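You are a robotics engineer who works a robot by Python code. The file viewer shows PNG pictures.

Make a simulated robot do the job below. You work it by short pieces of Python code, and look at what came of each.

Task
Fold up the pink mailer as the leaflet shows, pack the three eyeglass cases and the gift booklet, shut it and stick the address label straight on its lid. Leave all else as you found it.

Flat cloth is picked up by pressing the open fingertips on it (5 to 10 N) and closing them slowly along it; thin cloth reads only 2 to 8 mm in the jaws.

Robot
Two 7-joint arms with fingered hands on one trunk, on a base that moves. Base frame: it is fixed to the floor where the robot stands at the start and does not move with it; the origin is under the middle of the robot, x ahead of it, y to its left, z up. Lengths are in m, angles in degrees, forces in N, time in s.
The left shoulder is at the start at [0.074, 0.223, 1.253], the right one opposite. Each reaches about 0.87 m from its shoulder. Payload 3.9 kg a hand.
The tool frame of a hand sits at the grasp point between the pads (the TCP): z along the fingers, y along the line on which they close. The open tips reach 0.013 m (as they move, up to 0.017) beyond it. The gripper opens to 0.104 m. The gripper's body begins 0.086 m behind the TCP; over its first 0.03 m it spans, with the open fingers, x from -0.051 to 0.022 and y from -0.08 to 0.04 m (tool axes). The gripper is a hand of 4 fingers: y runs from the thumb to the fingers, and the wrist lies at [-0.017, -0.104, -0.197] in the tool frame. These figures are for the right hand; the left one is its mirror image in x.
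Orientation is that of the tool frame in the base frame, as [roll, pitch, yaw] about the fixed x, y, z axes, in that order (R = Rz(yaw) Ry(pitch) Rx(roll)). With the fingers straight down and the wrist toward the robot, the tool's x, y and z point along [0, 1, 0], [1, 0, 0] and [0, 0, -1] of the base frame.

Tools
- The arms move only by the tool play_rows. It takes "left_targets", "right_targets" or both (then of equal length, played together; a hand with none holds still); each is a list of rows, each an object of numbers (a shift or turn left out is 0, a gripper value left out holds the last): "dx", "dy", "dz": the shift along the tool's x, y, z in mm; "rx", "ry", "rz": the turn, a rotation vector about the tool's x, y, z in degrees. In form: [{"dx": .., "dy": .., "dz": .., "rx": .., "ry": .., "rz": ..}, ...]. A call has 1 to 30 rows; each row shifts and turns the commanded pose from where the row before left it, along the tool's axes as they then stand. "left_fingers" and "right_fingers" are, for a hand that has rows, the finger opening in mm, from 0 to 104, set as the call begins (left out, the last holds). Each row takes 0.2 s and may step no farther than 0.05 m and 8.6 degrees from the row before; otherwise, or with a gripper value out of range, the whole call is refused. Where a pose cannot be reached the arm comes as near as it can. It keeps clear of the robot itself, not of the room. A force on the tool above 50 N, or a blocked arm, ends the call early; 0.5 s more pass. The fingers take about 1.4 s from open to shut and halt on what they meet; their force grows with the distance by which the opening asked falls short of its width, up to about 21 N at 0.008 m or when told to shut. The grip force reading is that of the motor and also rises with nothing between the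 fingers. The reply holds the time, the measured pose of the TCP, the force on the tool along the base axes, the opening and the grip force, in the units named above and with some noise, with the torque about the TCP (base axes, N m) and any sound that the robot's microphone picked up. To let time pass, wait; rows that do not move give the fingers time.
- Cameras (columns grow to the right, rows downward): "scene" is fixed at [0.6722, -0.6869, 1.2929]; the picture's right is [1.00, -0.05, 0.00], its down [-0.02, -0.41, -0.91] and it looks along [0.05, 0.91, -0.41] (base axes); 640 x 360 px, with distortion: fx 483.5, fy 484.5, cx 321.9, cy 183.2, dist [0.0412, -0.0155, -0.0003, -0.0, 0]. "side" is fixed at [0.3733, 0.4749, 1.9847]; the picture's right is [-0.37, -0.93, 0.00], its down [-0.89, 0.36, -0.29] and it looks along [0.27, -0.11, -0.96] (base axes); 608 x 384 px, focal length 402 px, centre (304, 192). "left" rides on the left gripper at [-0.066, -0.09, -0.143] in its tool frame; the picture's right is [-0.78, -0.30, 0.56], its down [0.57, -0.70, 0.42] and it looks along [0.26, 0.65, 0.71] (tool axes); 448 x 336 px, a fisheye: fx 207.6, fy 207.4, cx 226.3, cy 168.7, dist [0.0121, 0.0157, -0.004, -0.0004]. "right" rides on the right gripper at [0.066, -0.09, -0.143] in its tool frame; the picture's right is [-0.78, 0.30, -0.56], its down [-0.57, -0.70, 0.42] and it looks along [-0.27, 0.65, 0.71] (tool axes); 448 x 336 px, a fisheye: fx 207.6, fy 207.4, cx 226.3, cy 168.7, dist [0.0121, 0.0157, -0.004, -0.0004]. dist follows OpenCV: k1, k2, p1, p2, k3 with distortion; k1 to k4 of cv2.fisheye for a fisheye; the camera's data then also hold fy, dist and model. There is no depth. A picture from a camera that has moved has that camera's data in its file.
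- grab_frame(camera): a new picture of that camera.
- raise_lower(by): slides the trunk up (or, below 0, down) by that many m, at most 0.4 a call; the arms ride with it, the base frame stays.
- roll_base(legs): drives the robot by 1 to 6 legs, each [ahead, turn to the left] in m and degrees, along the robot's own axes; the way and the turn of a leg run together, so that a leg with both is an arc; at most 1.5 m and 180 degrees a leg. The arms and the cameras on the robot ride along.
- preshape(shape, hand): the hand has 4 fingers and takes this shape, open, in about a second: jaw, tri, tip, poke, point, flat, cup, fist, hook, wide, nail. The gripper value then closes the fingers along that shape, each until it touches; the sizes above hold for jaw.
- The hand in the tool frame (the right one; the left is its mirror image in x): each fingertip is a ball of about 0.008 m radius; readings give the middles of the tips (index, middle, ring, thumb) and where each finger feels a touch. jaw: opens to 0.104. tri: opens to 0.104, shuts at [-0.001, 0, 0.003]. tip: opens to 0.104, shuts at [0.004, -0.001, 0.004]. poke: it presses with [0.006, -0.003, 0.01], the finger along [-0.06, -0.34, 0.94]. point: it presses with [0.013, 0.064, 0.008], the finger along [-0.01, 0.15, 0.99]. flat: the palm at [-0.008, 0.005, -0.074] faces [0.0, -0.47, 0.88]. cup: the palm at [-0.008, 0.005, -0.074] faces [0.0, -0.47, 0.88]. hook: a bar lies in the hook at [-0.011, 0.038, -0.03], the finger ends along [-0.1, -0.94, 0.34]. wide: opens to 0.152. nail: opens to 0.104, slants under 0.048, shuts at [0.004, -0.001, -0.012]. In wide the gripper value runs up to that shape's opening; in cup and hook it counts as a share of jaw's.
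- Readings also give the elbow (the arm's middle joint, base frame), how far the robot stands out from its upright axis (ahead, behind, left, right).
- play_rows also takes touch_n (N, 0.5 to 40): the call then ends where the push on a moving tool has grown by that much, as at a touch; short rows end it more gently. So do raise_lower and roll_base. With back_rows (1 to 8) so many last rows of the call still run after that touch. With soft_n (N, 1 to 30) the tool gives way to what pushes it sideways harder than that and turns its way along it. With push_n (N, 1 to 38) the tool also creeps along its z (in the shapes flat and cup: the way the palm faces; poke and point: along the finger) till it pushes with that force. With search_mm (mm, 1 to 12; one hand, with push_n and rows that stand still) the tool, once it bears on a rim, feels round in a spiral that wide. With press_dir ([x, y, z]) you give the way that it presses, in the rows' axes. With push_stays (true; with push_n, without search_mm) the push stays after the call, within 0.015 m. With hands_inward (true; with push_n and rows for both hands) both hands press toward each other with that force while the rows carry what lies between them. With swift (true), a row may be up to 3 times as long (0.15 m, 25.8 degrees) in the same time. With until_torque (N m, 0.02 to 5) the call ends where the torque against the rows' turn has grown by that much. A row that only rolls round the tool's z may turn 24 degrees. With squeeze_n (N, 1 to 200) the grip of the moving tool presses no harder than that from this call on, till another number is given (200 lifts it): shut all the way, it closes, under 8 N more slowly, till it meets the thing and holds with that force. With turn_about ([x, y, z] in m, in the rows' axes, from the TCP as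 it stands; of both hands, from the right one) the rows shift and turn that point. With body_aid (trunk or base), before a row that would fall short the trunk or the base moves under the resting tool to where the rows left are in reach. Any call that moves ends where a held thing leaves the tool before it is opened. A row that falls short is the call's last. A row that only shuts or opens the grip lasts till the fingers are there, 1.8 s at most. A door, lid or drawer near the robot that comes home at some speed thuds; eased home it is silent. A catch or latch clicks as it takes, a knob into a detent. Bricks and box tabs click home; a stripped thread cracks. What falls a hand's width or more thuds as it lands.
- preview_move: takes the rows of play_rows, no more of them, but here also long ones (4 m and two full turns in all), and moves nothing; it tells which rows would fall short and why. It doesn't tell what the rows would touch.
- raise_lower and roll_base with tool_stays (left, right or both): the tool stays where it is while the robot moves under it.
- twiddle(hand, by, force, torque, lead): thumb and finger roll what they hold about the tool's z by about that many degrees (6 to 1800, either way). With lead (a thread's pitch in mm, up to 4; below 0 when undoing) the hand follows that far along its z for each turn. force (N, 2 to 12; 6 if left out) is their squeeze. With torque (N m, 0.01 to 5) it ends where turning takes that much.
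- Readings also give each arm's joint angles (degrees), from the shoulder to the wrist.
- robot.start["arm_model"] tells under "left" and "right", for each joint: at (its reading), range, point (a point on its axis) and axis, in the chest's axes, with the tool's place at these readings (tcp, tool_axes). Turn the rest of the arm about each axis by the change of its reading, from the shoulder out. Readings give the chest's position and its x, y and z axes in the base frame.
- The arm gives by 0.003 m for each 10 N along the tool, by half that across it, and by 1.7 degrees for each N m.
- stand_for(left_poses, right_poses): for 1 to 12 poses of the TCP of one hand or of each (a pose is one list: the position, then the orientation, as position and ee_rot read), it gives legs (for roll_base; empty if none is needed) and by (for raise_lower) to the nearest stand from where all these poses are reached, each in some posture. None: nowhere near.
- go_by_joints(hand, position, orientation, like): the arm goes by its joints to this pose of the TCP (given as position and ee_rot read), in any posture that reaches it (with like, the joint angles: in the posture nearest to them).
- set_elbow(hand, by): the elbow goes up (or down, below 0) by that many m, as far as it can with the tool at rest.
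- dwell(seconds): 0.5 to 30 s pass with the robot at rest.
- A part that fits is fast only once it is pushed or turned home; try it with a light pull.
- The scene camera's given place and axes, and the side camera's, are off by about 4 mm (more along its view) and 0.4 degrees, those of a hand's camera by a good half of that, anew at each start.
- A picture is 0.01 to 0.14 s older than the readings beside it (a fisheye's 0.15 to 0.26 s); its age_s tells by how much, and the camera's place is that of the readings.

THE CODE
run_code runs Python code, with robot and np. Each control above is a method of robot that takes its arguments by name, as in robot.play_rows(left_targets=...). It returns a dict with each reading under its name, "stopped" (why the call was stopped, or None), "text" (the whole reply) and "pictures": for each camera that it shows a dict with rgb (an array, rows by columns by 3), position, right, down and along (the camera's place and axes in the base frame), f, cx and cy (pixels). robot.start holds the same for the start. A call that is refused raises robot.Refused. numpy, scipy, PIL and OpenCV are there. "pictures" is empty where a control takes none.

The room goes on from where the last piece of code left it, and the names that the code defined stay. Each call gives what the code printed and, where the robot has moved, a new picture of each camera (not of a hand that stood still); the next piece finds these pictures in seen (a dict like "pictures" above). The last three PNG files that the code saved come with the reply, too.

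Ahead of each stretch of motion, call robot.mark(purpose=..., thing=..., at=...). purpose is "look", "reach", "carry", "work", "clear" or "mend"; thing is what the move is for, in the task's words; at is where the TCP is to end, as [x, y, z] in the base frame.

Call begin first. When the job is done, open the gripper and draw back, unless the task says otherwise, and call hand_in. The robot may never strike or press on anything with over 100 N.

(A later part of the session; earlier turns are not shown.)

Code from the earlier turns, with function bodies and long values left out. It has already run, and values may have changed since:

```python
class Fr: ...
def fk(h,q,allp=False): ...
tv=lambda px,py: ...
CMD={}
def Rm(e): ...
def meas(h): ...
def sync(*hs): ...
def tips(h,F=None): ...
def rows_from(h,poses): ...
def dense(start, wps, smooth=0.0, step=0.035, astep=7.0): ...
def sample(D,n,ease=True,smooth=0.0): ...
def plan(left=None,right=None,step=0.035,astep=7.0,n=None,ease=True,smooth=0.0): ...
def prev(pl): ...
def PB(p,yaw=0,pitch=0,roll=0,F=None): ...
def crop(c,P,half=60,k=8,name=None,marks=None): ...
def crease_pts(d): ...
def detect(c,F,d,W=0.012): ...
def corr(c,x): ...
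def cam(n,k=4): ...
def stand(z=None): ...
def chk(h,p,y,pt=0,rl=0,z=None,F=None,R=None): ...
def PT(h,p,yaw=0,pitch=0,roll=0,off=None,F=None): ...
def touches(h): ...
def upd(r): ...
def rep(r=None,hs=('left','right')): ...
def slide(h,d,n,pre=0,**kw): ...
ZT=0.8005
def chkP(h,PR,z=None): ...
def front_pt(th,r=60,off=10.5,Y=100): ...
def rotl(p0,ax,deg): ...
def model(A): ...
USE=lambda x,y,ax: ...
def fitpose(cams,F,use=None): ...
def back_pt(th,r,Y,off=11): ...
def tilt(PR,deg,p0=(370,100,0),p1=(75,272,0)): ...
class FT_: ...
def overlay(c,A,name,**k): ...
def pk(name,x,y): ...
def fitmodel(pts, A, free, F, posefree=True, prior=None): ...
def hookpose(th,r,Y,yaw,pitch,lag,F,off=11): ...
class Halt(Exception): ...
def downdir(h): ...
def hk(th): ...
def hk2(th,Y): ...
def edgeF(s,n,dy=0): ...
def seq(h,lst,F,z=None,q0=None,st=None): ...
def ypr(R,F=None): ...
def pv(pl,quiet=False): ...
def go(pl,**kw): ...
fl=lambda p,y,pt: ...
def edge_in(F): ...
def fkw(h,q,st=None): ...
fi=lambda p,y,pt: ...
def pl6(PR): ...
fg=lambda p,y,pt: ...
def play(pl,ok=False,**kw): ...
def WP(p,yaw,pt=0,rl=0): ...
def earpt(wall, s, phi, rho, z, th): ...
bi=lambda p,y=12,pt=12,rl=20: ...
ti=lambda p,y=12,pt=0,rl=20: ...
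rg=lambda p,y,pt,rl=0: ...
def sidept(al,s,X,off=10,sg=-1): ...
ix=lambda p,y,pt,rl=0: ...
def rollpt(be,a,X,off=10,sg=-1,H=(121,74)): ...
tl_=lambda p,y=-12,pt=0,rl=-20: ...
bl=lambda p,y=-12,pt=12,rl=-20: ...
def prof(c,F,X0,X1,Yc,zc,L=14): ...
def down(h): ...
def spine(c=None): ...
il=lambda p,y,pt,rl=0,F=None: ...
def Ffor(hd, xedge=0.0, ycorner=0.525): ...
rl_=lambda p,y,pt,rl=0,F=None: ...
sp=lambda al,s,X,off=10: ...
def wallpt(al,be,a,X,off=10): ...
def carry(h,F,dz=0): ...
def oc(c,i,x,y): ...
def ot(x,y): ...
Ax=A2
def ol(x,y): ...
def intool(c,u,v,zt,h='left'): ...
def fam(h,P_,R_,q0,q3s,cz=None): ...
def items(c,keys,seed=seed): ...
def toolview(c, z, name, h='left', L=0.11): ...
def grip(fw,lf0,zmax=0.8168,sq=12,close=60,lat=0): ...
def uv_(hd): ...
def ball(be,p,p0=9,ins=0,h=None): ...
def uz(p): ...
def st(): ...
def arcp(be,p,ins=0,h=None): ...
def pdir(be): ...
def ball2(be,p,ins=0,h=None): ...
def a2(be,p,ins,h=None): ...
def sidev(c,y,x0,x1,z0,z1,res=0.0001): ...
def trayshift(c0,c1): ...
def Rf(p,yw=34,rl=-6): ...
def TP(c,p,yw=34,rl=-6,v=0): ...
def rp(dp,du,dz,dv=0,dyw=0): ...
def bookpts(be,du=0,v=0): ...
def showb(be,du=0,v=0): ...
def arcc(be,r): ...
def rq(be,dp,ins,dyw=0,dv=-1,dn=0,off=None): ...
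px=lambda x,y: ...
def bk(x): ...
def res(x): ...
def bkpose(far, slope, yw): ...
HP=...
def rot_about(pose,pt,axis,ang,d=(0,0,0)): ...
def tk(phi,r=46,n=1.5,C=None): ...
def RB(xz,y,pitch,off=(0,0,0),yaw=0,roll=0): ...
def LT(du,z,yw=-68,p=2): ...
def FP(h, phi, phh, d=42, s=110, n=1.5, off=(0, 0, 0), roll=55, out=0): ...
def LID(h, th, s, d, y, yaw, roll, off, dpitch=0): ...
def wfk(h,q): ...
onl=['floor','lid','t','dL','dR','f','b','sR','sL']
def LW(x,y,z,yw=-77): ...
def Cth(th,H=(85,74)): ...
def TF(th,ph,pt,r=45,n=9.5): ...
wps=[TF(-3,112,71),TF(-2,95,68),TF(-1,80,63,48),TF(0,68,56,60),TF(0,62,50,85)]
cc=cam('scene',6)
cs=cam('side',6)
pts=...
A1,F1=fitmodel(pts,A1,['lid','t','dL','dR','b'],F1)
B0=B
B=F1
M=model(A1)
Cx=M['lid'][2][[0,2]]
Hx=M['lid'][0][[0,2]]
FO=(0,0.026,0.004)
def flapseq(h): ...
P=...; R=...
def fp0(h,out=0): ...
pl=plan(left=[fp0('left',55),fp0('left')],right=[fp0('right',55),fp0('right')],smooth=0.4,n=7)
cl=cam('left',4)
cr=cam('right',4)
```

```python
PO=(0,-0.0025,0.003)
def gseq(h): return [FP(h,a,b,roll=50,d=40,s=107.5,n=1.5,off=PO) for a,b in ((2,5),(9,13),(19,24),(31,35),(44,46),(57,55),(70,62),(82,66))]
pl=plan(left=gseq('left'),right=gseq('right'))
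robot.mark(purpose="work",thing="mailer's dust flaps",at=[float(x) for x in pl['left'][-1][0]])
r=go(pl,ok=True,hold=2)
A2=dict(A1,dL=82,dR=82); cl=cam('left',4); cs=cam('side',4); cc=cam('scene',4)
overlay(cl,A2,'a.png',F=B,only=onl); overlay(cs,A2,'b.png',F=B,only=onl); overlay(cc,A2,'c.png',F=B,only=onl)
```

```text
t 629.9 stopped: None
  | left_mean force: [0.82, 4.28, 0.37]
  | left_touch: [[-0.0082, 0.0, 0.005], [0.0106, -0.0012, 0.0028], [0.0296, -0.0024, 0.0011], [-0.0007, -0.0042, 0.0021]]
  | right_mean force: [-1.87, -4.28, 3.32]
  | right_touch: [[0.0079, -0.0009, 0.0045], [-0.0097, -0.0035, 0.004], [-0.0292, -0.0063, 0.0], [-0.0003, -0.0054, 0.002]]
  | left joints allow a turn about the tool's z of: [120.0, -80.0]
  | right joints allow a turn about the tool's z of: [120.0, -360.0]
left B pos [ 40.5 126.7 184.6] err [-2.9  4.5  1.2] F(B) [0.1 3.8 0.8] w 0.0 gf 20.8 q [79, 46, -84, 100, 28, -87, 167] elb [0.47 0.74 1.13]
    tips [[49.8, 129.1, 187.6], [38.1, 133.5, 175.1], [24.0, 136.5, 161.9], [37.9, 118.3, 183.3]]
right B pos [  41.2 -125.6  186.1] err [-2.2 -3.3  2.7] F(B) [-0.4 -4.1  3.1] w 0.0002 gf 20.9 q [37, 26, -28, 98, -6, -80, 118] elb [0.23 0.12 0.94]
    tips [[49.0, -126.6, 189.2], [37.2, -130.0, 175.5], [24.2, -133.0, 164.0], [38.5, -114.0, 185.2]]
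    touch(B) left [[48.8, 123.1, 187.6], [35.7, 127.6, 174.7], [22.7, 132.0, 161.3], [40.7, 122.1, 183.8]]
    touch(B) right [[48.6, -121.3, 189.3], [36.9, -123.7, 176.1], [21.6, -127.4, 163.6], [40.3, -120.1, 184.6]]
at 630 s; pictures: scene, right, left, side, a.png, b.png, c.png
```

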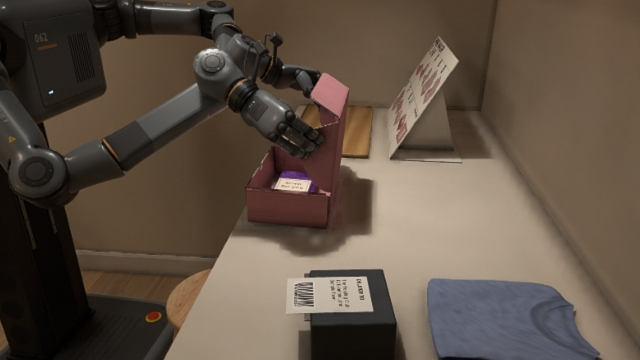

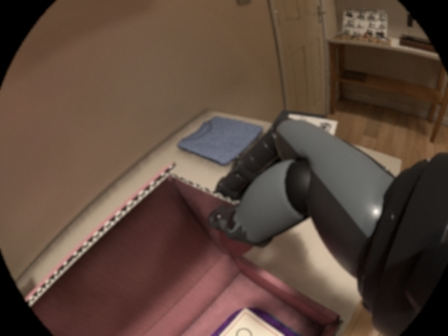

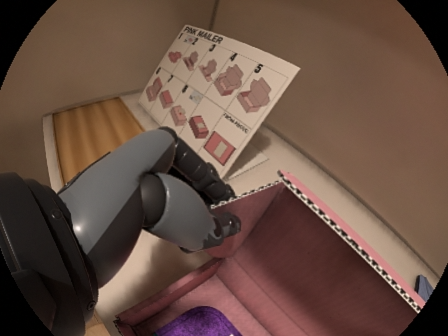

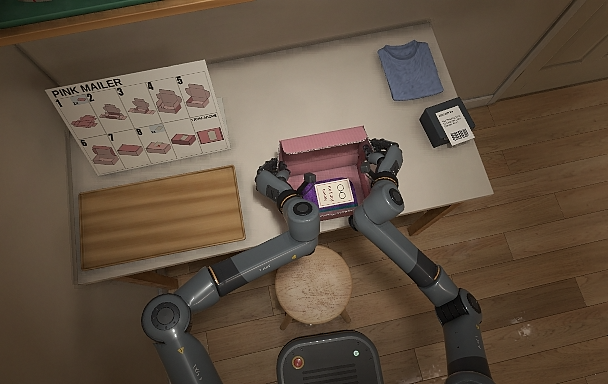

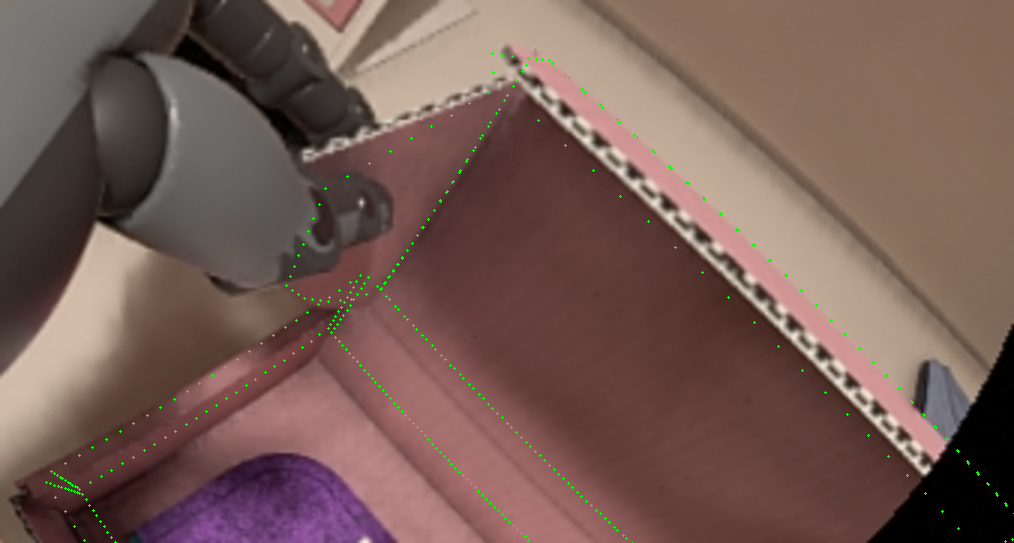

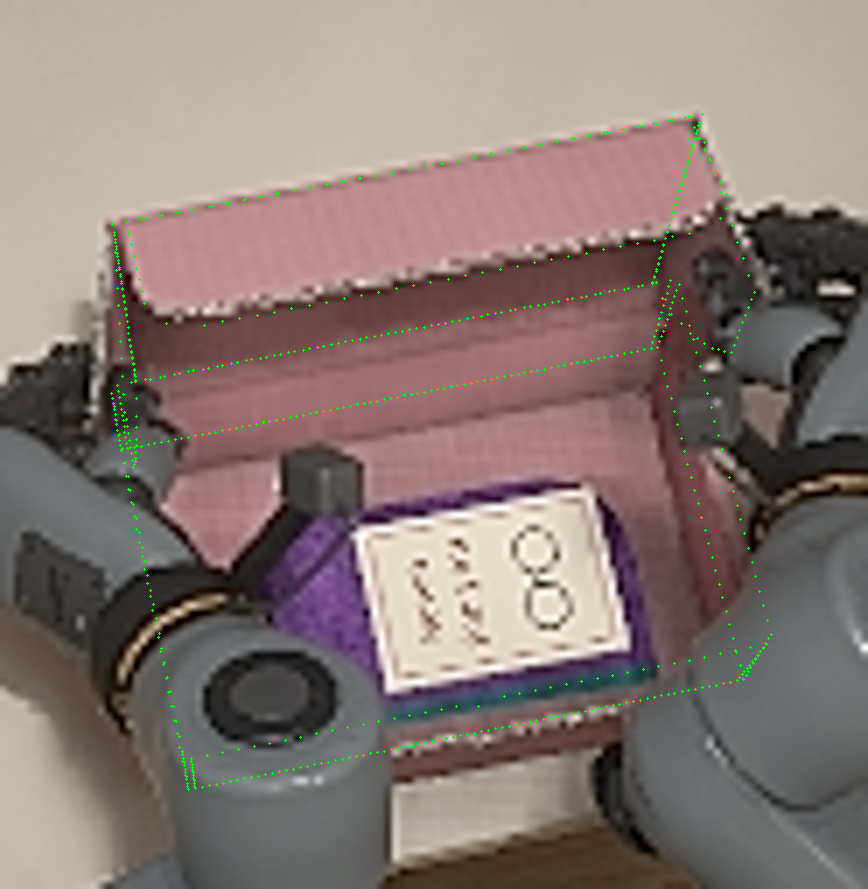

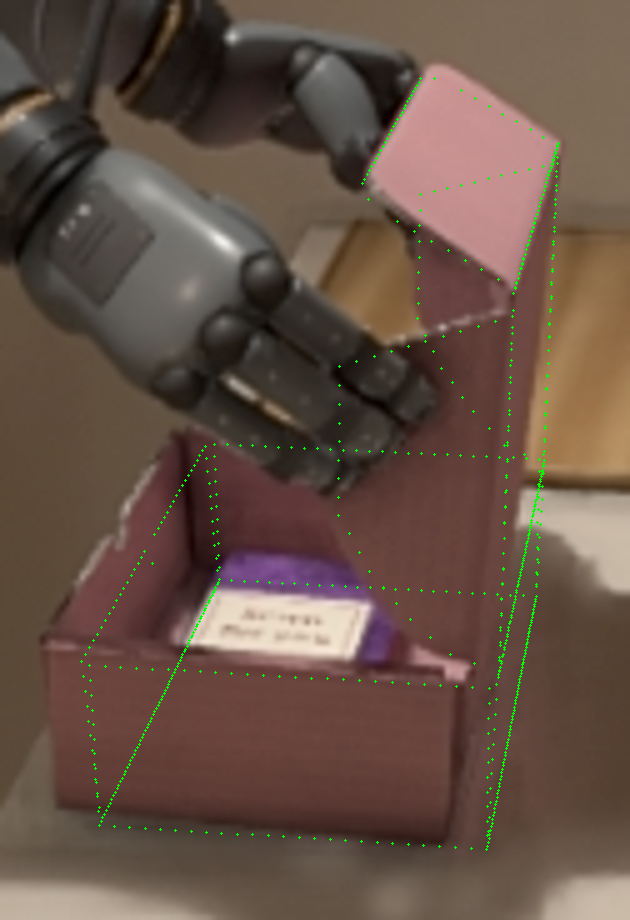

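```python
Hx_old,Cx_old=Hx.copy(),Cx.copy()
Hx=np.array([67.,74]); Cx=np.array([84.,228])
def IO(h,o=36): return np.array([-0.010 if h=='left' else 0.010,o/2000+0.008,0.004])
def pseq(h): return [FP(h,a,b,roll=50,d=d,s=114,n=9,off=IO(h)) for a,b,d in ((82,64,35),(91,60,36),(102,55,37),(113,51,38),(122,48,38),(127,47,38))]
pl={'left':pseq('left'),'right':pseq('right')}
for P,R in pl['left']: print({k:(B.b(P+R@(np.array(HP[k])))*1000).round().tolist() for k in ('wrist','cam','tcp')})
robot.mark(purpose="work",thing="mailer's dust flaps",at=[float(x) for x in pl['left'][-1][0]])
r=go(pl,lf=36,rf=36,ok=True,hold=2)
F2=Fr(*B.w(np.array([-0.016,0,0]))[:2],B.yaw,ZT)
A2=dict(A1,dL=120,dR=120,lid=-4); cl=cam('left',4); cs=cam('side',4); cr=cam('right',4)
overlay(cl,A2,'a.png',F=F2,only=onl); overlay(cs,A2,'b.png',F=F2,only=onl); overlay(cr,A2,'c.png',F=F2,only=onl)
```

```text
{'wrist': [-165.0, 84.0, 297.0], 'cam': [-74.0, 55.0, 325.0], 'tcp': [26.0, 107.0, 183.0]}
{'wrist': [-170.0, 93.0, 297.0], 'cam': [-81.0, 58.0, 325.0], 'tcp': [22.0, 103.0, 183.0]}
{'wrist': [-173.0, 105.0, 297.0], 'cam': [-88.0, 62.0, 325.0], 'tcp': [19.0, 97.0, 183.0]}
{'wrist': [-174.0, 112.0, 297.0], 'cam': [-91.0, 64.0, 325.0], 'tcp': [17.0, 91.0, 183.0]}
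{'wrist': [-172.0, 118.0, 297.0], 'cam': [-92.0, 65.0, 325.0], 'tcp': [18.0, 87.0, 183.0]}
{'wrist': [-170.0, 118.0, 297.0], 'cam': [-91.0, 64.0, 325.0], 'tcp': [19.0, 84.0, 183.0]}
t 632.2 stopped: None
  | left_mean force: [-0.18, 2.5, 0.06]
  | left_touch: [[-0.0127, 0.0256, 0.0126], -, -, -]
  | right_mean force: [-0.2, -2.76, 0.25]
  | right_touch: [[0.0129, 0.0248, 0.0135], -, -, -]
  | left joints allow a turn about the tool's z of: [80.0, -90.0]
  | right joints allow a turn about the tool's z of: [90.0, -360.0]
left B pos [ 18.4  87.3 181.2] err [-0.7  3.5 -1.7] F(B) [-0.4  2.2  0.4] w 0.0346 gf 0.0 q [67, 49, -75, 106, 18, -74, 153] elb [0.45 0.77 1.1 ]
    tips [[41.1, 98.8, 185.1], [32.3, 107.9, 170.1], [21.9, 119.8, 156.1], [1.0, 66.0, 179.5]]
right B pos [ 18.4 -86.4 183.8] err [-0.7 -2.6  0.9] F(B) [-0.1 -2.4 -0.1] w 0.0376 gf 0.1 q [32, 31, -27, 106, 7, -70, 105] elb [0.21 0.1  0.94]
    tips [[40.8, -98.1, 188.5], [33.0, -108.4, 172.7], [20.6, -118.6, 159.6], [1.1, -66.1, 182.7]]
    touch(B) left [[48.9, 93.8, 182.8], None, None, None]
    touch(B) right [[48.9, -92.0, 185.1], None, None, None]
at 632 s; pictures: scene, right, left, side, a.png, b.png, c.png
```

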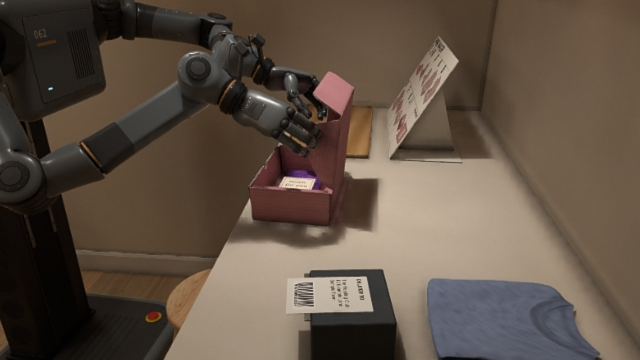

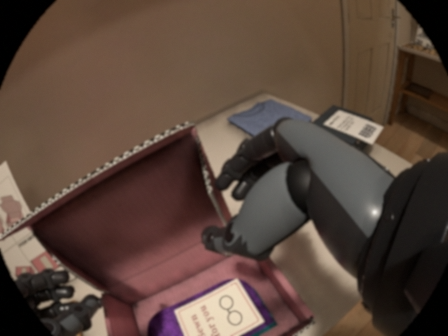

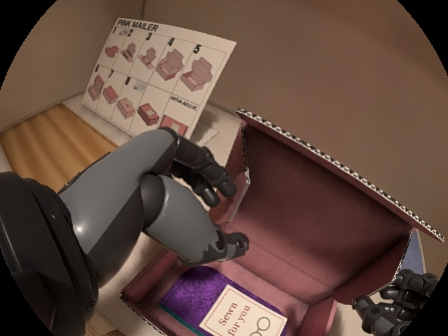

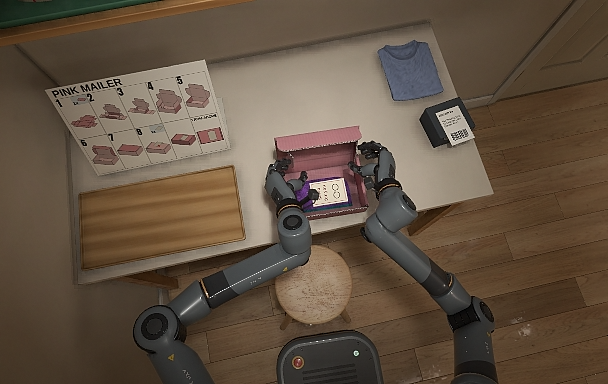

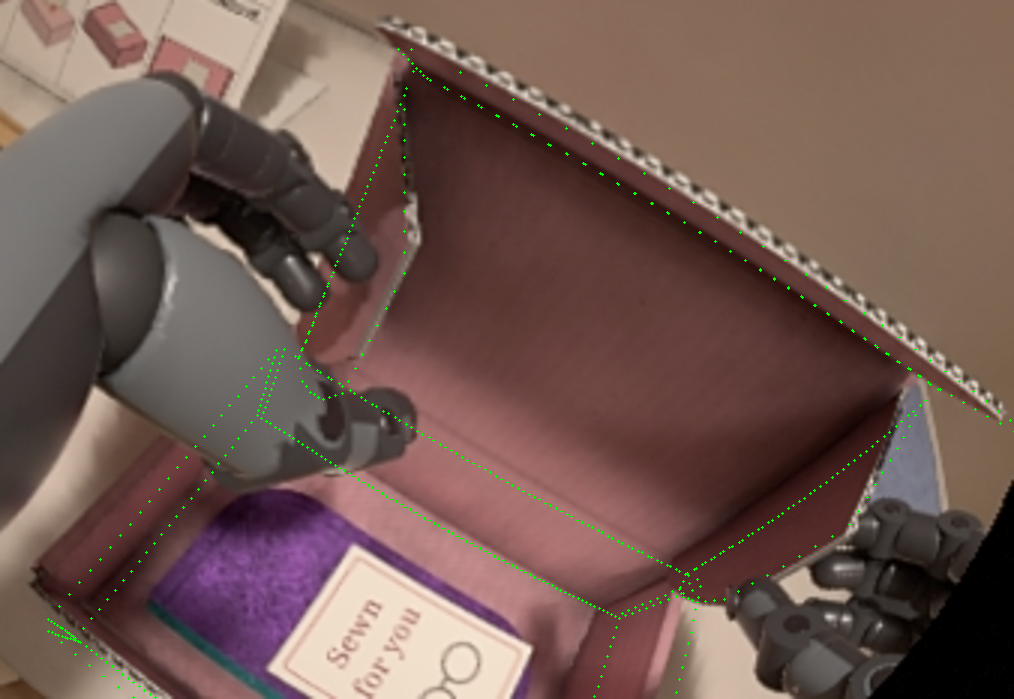

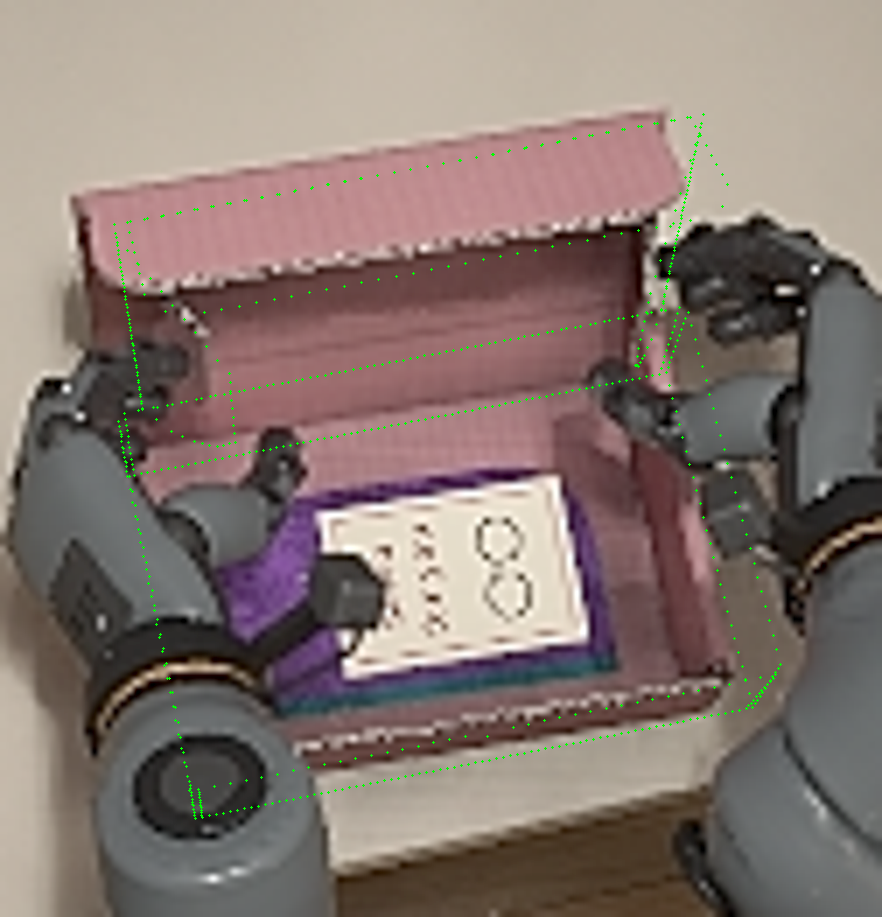

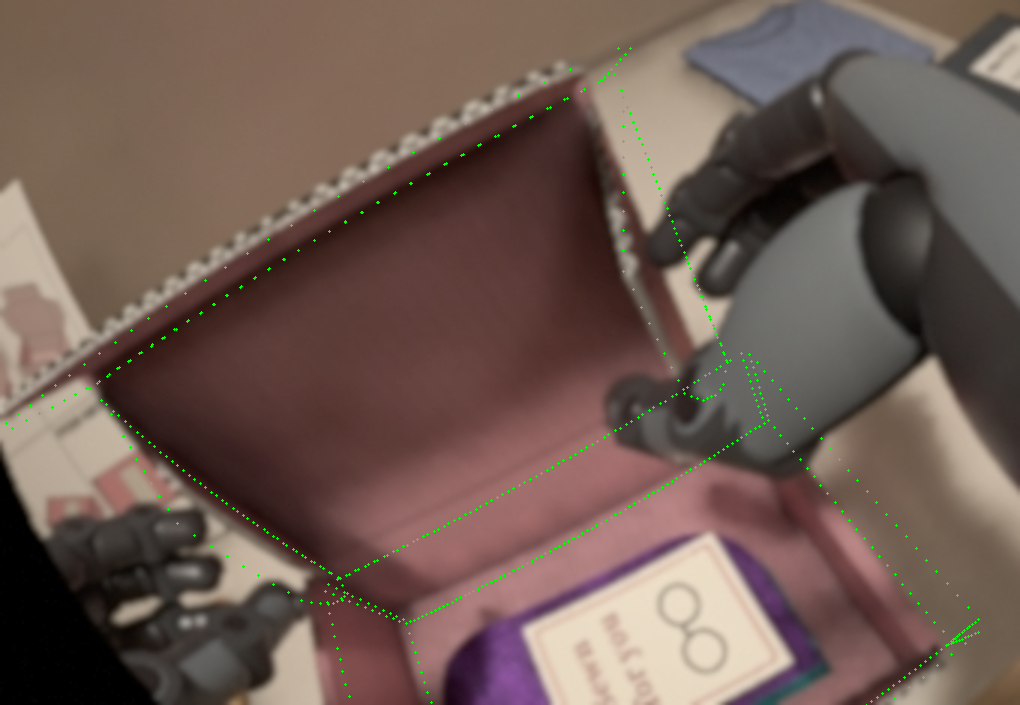

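```python
P,R=CMD['right']
pl={'right':[(P+B.R@np.array([0.002,0.015,0])*f,R) for f in (0.4,0.8,1,1)],'left':[CMD['left']]*4}
r=go(pl,ok=True)
Bk=B; B=Fr(*Bk.w(np.array([-0.008,0.013,0]))[:2],Bk.yaw-1.5,ZT); Hx=np.array([81.,74]); Cx=np.array([90.,228])
def rseq(h): return [FP(h,a,b,roll=50,d=d,s=114,n=9,off=IO(h),out=o) for a,b,d,o in ((112,47,41,0),(92,45,42,0),(72,42,45,0),(56,38,50,3),(48,33,52,25),(45,25,52,60))]
pl=plan(left=rseq('left'),right=rseq('right'),step=0.025)
robot.mark(purpose="clear",thing="mailer's dust flaps",at=[float(x) for x in pl['left'][-1][0]])
r=go(pl,ok=True)
A2=dict(A1,dL=68,dR=58,lid=-1); cl=cam('left',6); cs=cam('side',6); cr=cam('right',6); cc=cam('scene',6)
overlay(cl,A2,'a.png',F=B,only=onl); overlay(cs,A2,'b.png',F=B,only=onl); overlay(cr,A2,'c.png',F=B,only=onl)
```

```text
t 633.6 stopped: None
  | right_touch: [[0.0109, 0.0191, 0.0061], -, -, -]
  | left joints allow a turn about the tool's z of: [80.0, -90.0]
  | right joints allow a turn about the tool's z of: [100.0, -360.0]
right B pos [ 21.7 -69.3 182.7] err [ 0.6 -0.5 -0.2] F(B) [-0.9 -0.6  0.4] w 0.0379 gf 0.1 q [33, 29, -28, 105, 6, -70, 106] elb [0.21 0.11 0.93]
    tips [[45.5, -81.9, 186.7], [36.4, -91.3, 171.5], [24.0, -101.5, 158.5], [4.3, -49.1, 181.6]]
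left B pos [ 18.8  86.8 180.8] err [-0.3  3.1 -2.1] F(B) [-0.4  0.2  0.6] w 0.0351 gf 0.1 q [67, 49, -75, 106, 18, -74, 153] elb [0.45 0.77 1.1 ]
    tips [[42.3, 99.9, 185.1], [32.7, 107.4, 169.7], [22.4, 119.3, 155.7], [1.4, 65.6, 179.1]]
    touch(B) right [[43.3, -75.3, 187.1], None, None, None]
t 635.6 stopped: None
  | left joints allow a turn about the tool's z of: [360.0, -140.0]
  | right joints allow a turn about the tool's z of: [140.0, -130.0]
left B pos [  8.9 196.6 219.3] err [-1.3  2.2 -2.2] F(B) [-1.2  0.7  0.8] w 0.0352 gf 0.1 q [64, 81, -71, 116, 37, -33, 126] elb [0.38 0.89 1.16]
    tips [[35.6, 199.9, 223.5], [29.5, 210.5, 208.1], [24.3, 225.4, 194.1], [-15.2, 183.5, 217.7]]
right B pos [  10.8 -194.1  219.9] err [ 0.6  0.3 -1.6] F(B) [0.7 0.6 0.4] w 0.0376 gf 0.0 q [28, 48, -11, 107, 50, -58, 72] elb [0.16 0.03 0.98]
    tips [[37.9, -197.6, 224.6], [32.7, -208.9, 208.7], [25.1, -223.0, 195.6], [-12.9, -182.0, 218.8]]
at 636 s; pictures: scene, right, left, side, a.png, b.png, c.png
```

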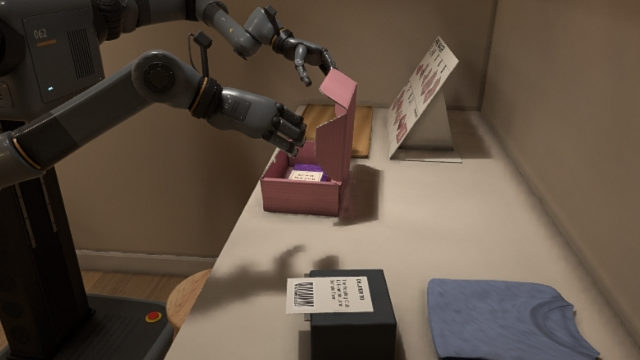

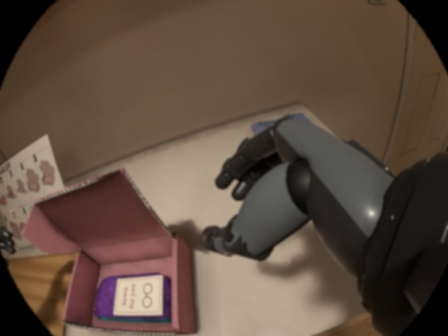

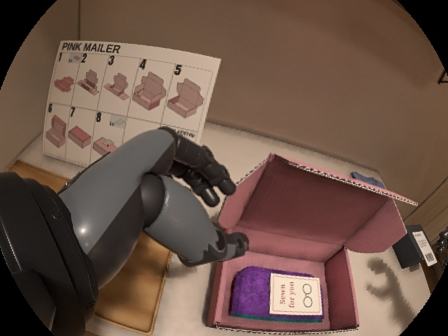

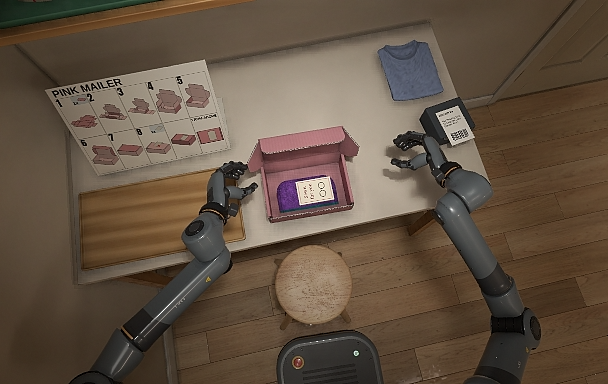

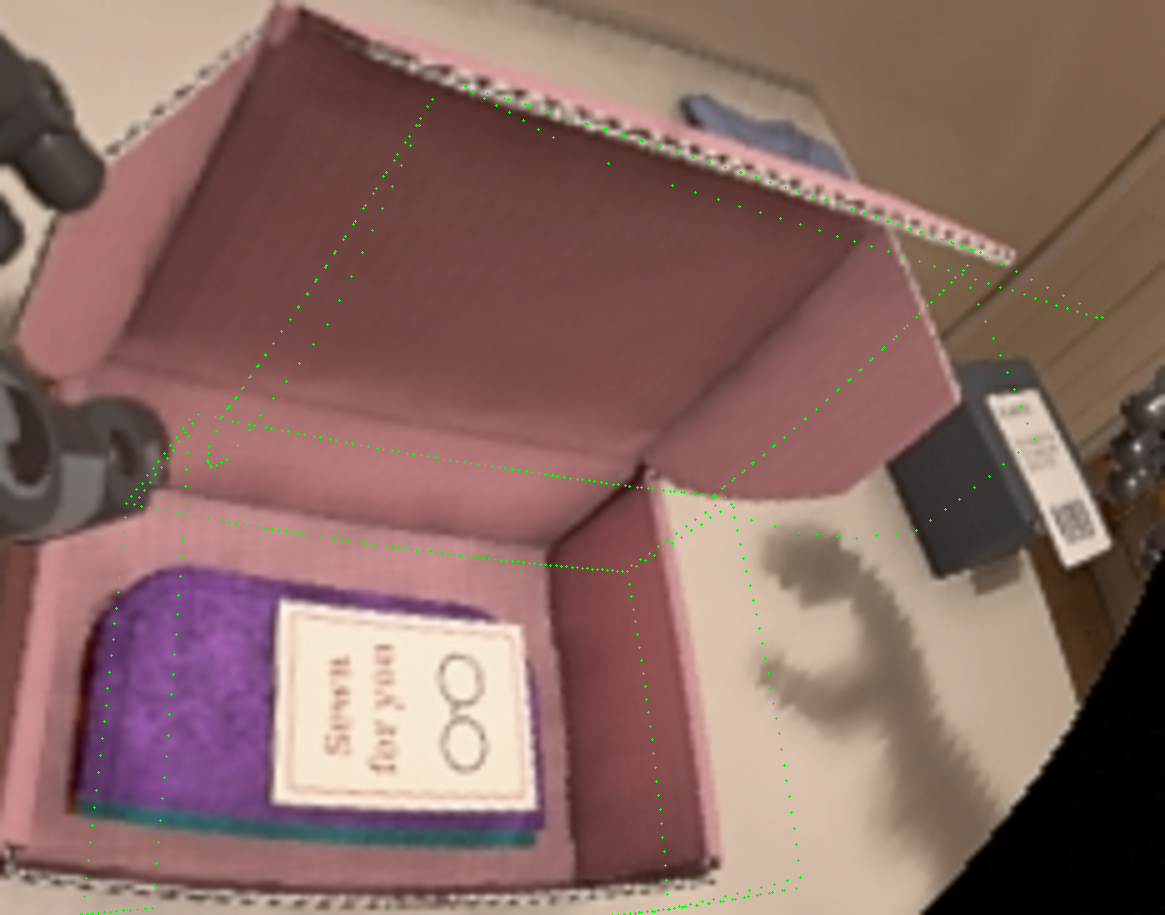

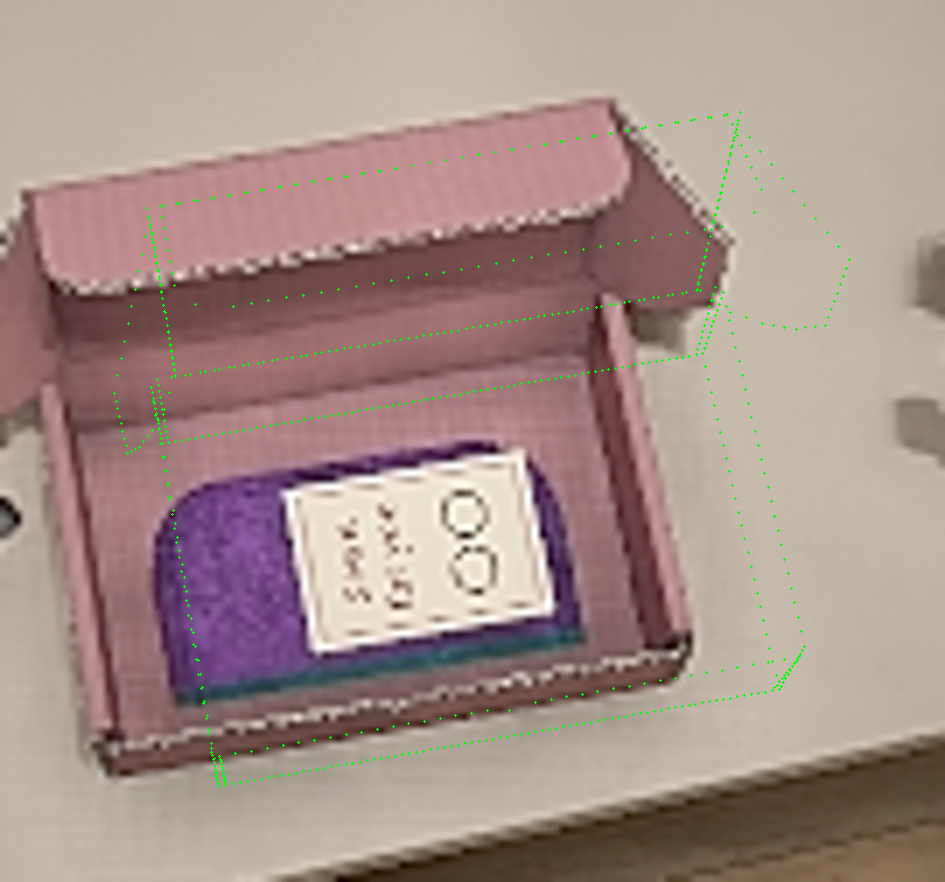

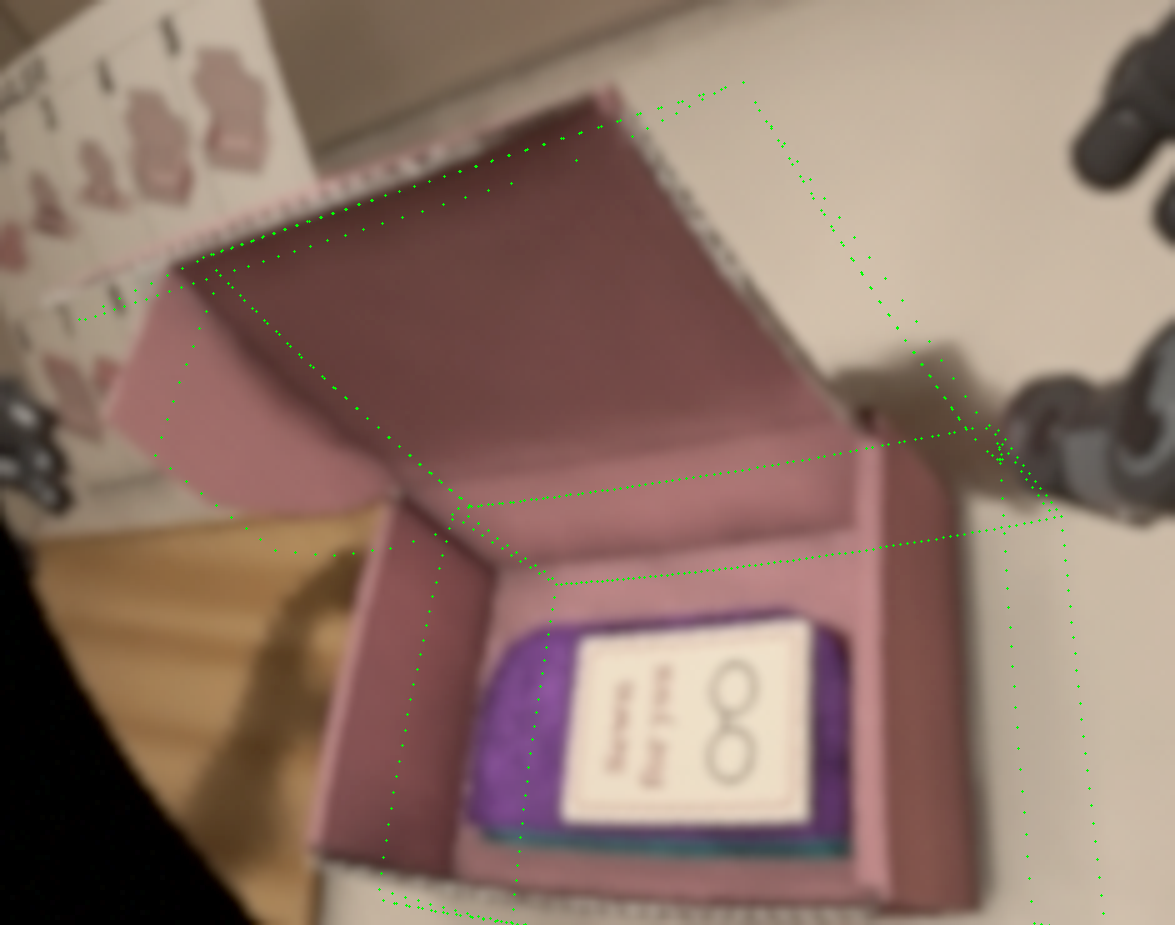

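```python
import inspect
print(B.o,B.yaw,Hx,Cx)
cs=cam('side'); cc=cam('scene')
Bg=Fr(*B.w(np.array([.013,.045,0]))[:2],B.yaw,ZT)
overlay(cs,A2,'a.png',F=Bg,only=onl); overlay(cc,A2,'b.png',F=Bg,only=onl)
```

```text
[0.6847 0.2964 0.8005] -11.72966214852353 [81. 74.] [ 90. 228.]
at 636 s; pictures: a.png, b.png
```

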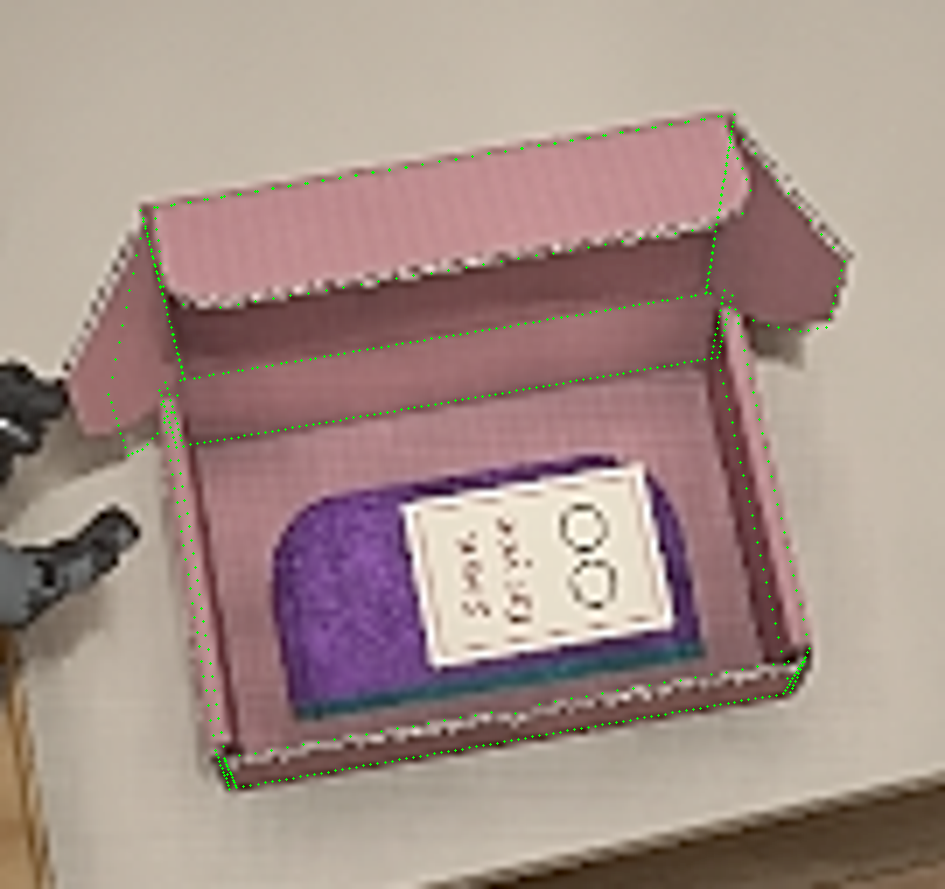

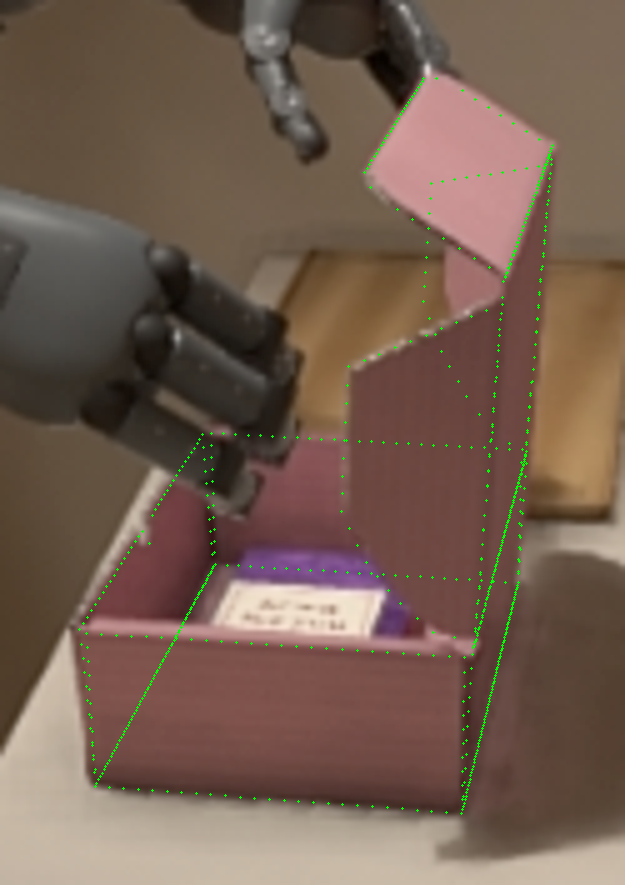

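```python
pts=[('lid',2,pk('a.png',146,204)),('lid',3,pk('a.png',733,115)),('f',1,pk('a.png',232,790)),('f',0,pk('a.png',793,695)),
('f',2,pk('a.png',214,752)),('f',6,pk('a.png',810,650)),('dL',5,pk('a.png',64,383)),('dL',4,pk('a.png',85,435)),('dR',5,pk('a.png',850,262)),('dR',4,pk('a.png',834,325)),
('sR',0,pk('b.png',94,789)),('sR',1,pk('b.png',465,814)),('lid',3,pk('b.png',505,277)),('lid',2,pk('b.png',553,145)),('t',5,pk('b.png',366,175)),('t',4,pk('b.png',427,70)),('dR',5,pk('b.png',350,367)),('dR',4,pk('b.png',348,526))]
A3,B3=fitmodel(pts,A2,['lid','t','dL','dR','b','f'],Bg)
M=model(A3); print(M['lid'].round(1)); print(M['t'].round(1)); print(M['f'].round(1)); print(M['dL'].round(1)); print(M['dR'].round(1))
overlay(cs,A3,'a.png',F=B3,only=onl)
cl=cam('left',2); cr=cam('right',2)
overlay(cl,A3,'b.png',F=B3,only=onl); overlay(cr,A3,'c.png',F=B3,only=onl)
print(tips('left',B3)*1000, tips('right',B3)*1000)
```

```text
pose [  0.7066   0.3372 -11.7911] {'f': 89.3, 'b': 85.5, 'lid': 2.6, 'sL': 90.0, 'pL': 90.0, 'iL': 90.0, 'sR': 90.0, 'pR': 90.0, 'iR': 90.0, 'efL': 90.0, 'ebL': 90.0, 'efR': 90.0, 'ebR': 90.0, 't': 60.0, 'dL': 51.1, 'dR': 56.3} res [0.5 0.8 0.5 0.1 0.8 0.4 1.2 0.2 1.5 0.2 0.8 0.2 0.1 0.7 0.1 0.2 0.2 0.5
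 0.5 0.4 0.2 0.4 0.7 0.  0.4 1.  0.  0.2 0.  1.2 0.3 1.1 0.3 1.  0.3 1.8]
[[  84.7 -112.    73.8]
 [  84.7  112.    73.8]
 [  89.9  112.   228.2]
 [  89.9 -112.   228.2]]
[[  89.9 -107.   228.2]
 [  89.9  107.   228.2]
 [  48.3  107.   254.1]
 [  37.3  101.   261. ]
 [  33.    88.   263.6]
 [  33.   -88.   263.6]
 [  37.3 -101.   261. ]
 [  48.3 -107.   254.1]]
[[ -79.  -120.     1.5]
 [ -79.   120.     1.5]
 [ -79.9  120.    73.5]
 [ -79.9   10.    73.5]
 [ -79.8    0.    63.5]
 [ -79.9  -10.    73.5]
 [ -79.9 -120.    73.5]]
[[ 84.8 112.   75.3]
 [ 70.2 123.9  82.8]
 [ 58.3 134.   98.2]
 [ 46.5 144.  118.6]
 [ 37.9 151.6 141.9]
 [ 39.9 151.6 200.9]
 [ 89.6 112.  219.2]]
[[  84.8 -112.    75.3]
 [  69.2 -122.5   82.8]
 [  56.4 -131.4   98.2]
 [  43.8 -140.3  118.7]
 [  34.5 -146.9  142. ]
 [  36.5 -146.9  201. ]
 [  89.6 -112.   219.2]]
[[ 22.2838 155.5546 223.5088]
 [ 16.1039 166.0988 208.1349]
 [ 10.9856 181.0231 194.1492]
 [-28.5267 139.0767 217.66  ]] [[  24.9611 -241.9358  224.6195]
 [  19.8415 -253.3063  208.7163]
 [  12.2376 -267.4066  195.6143]
 [ -25.7881 -226.3773  218.8036]]
at 636 s; pictures: a.png, b.png, c.png
```

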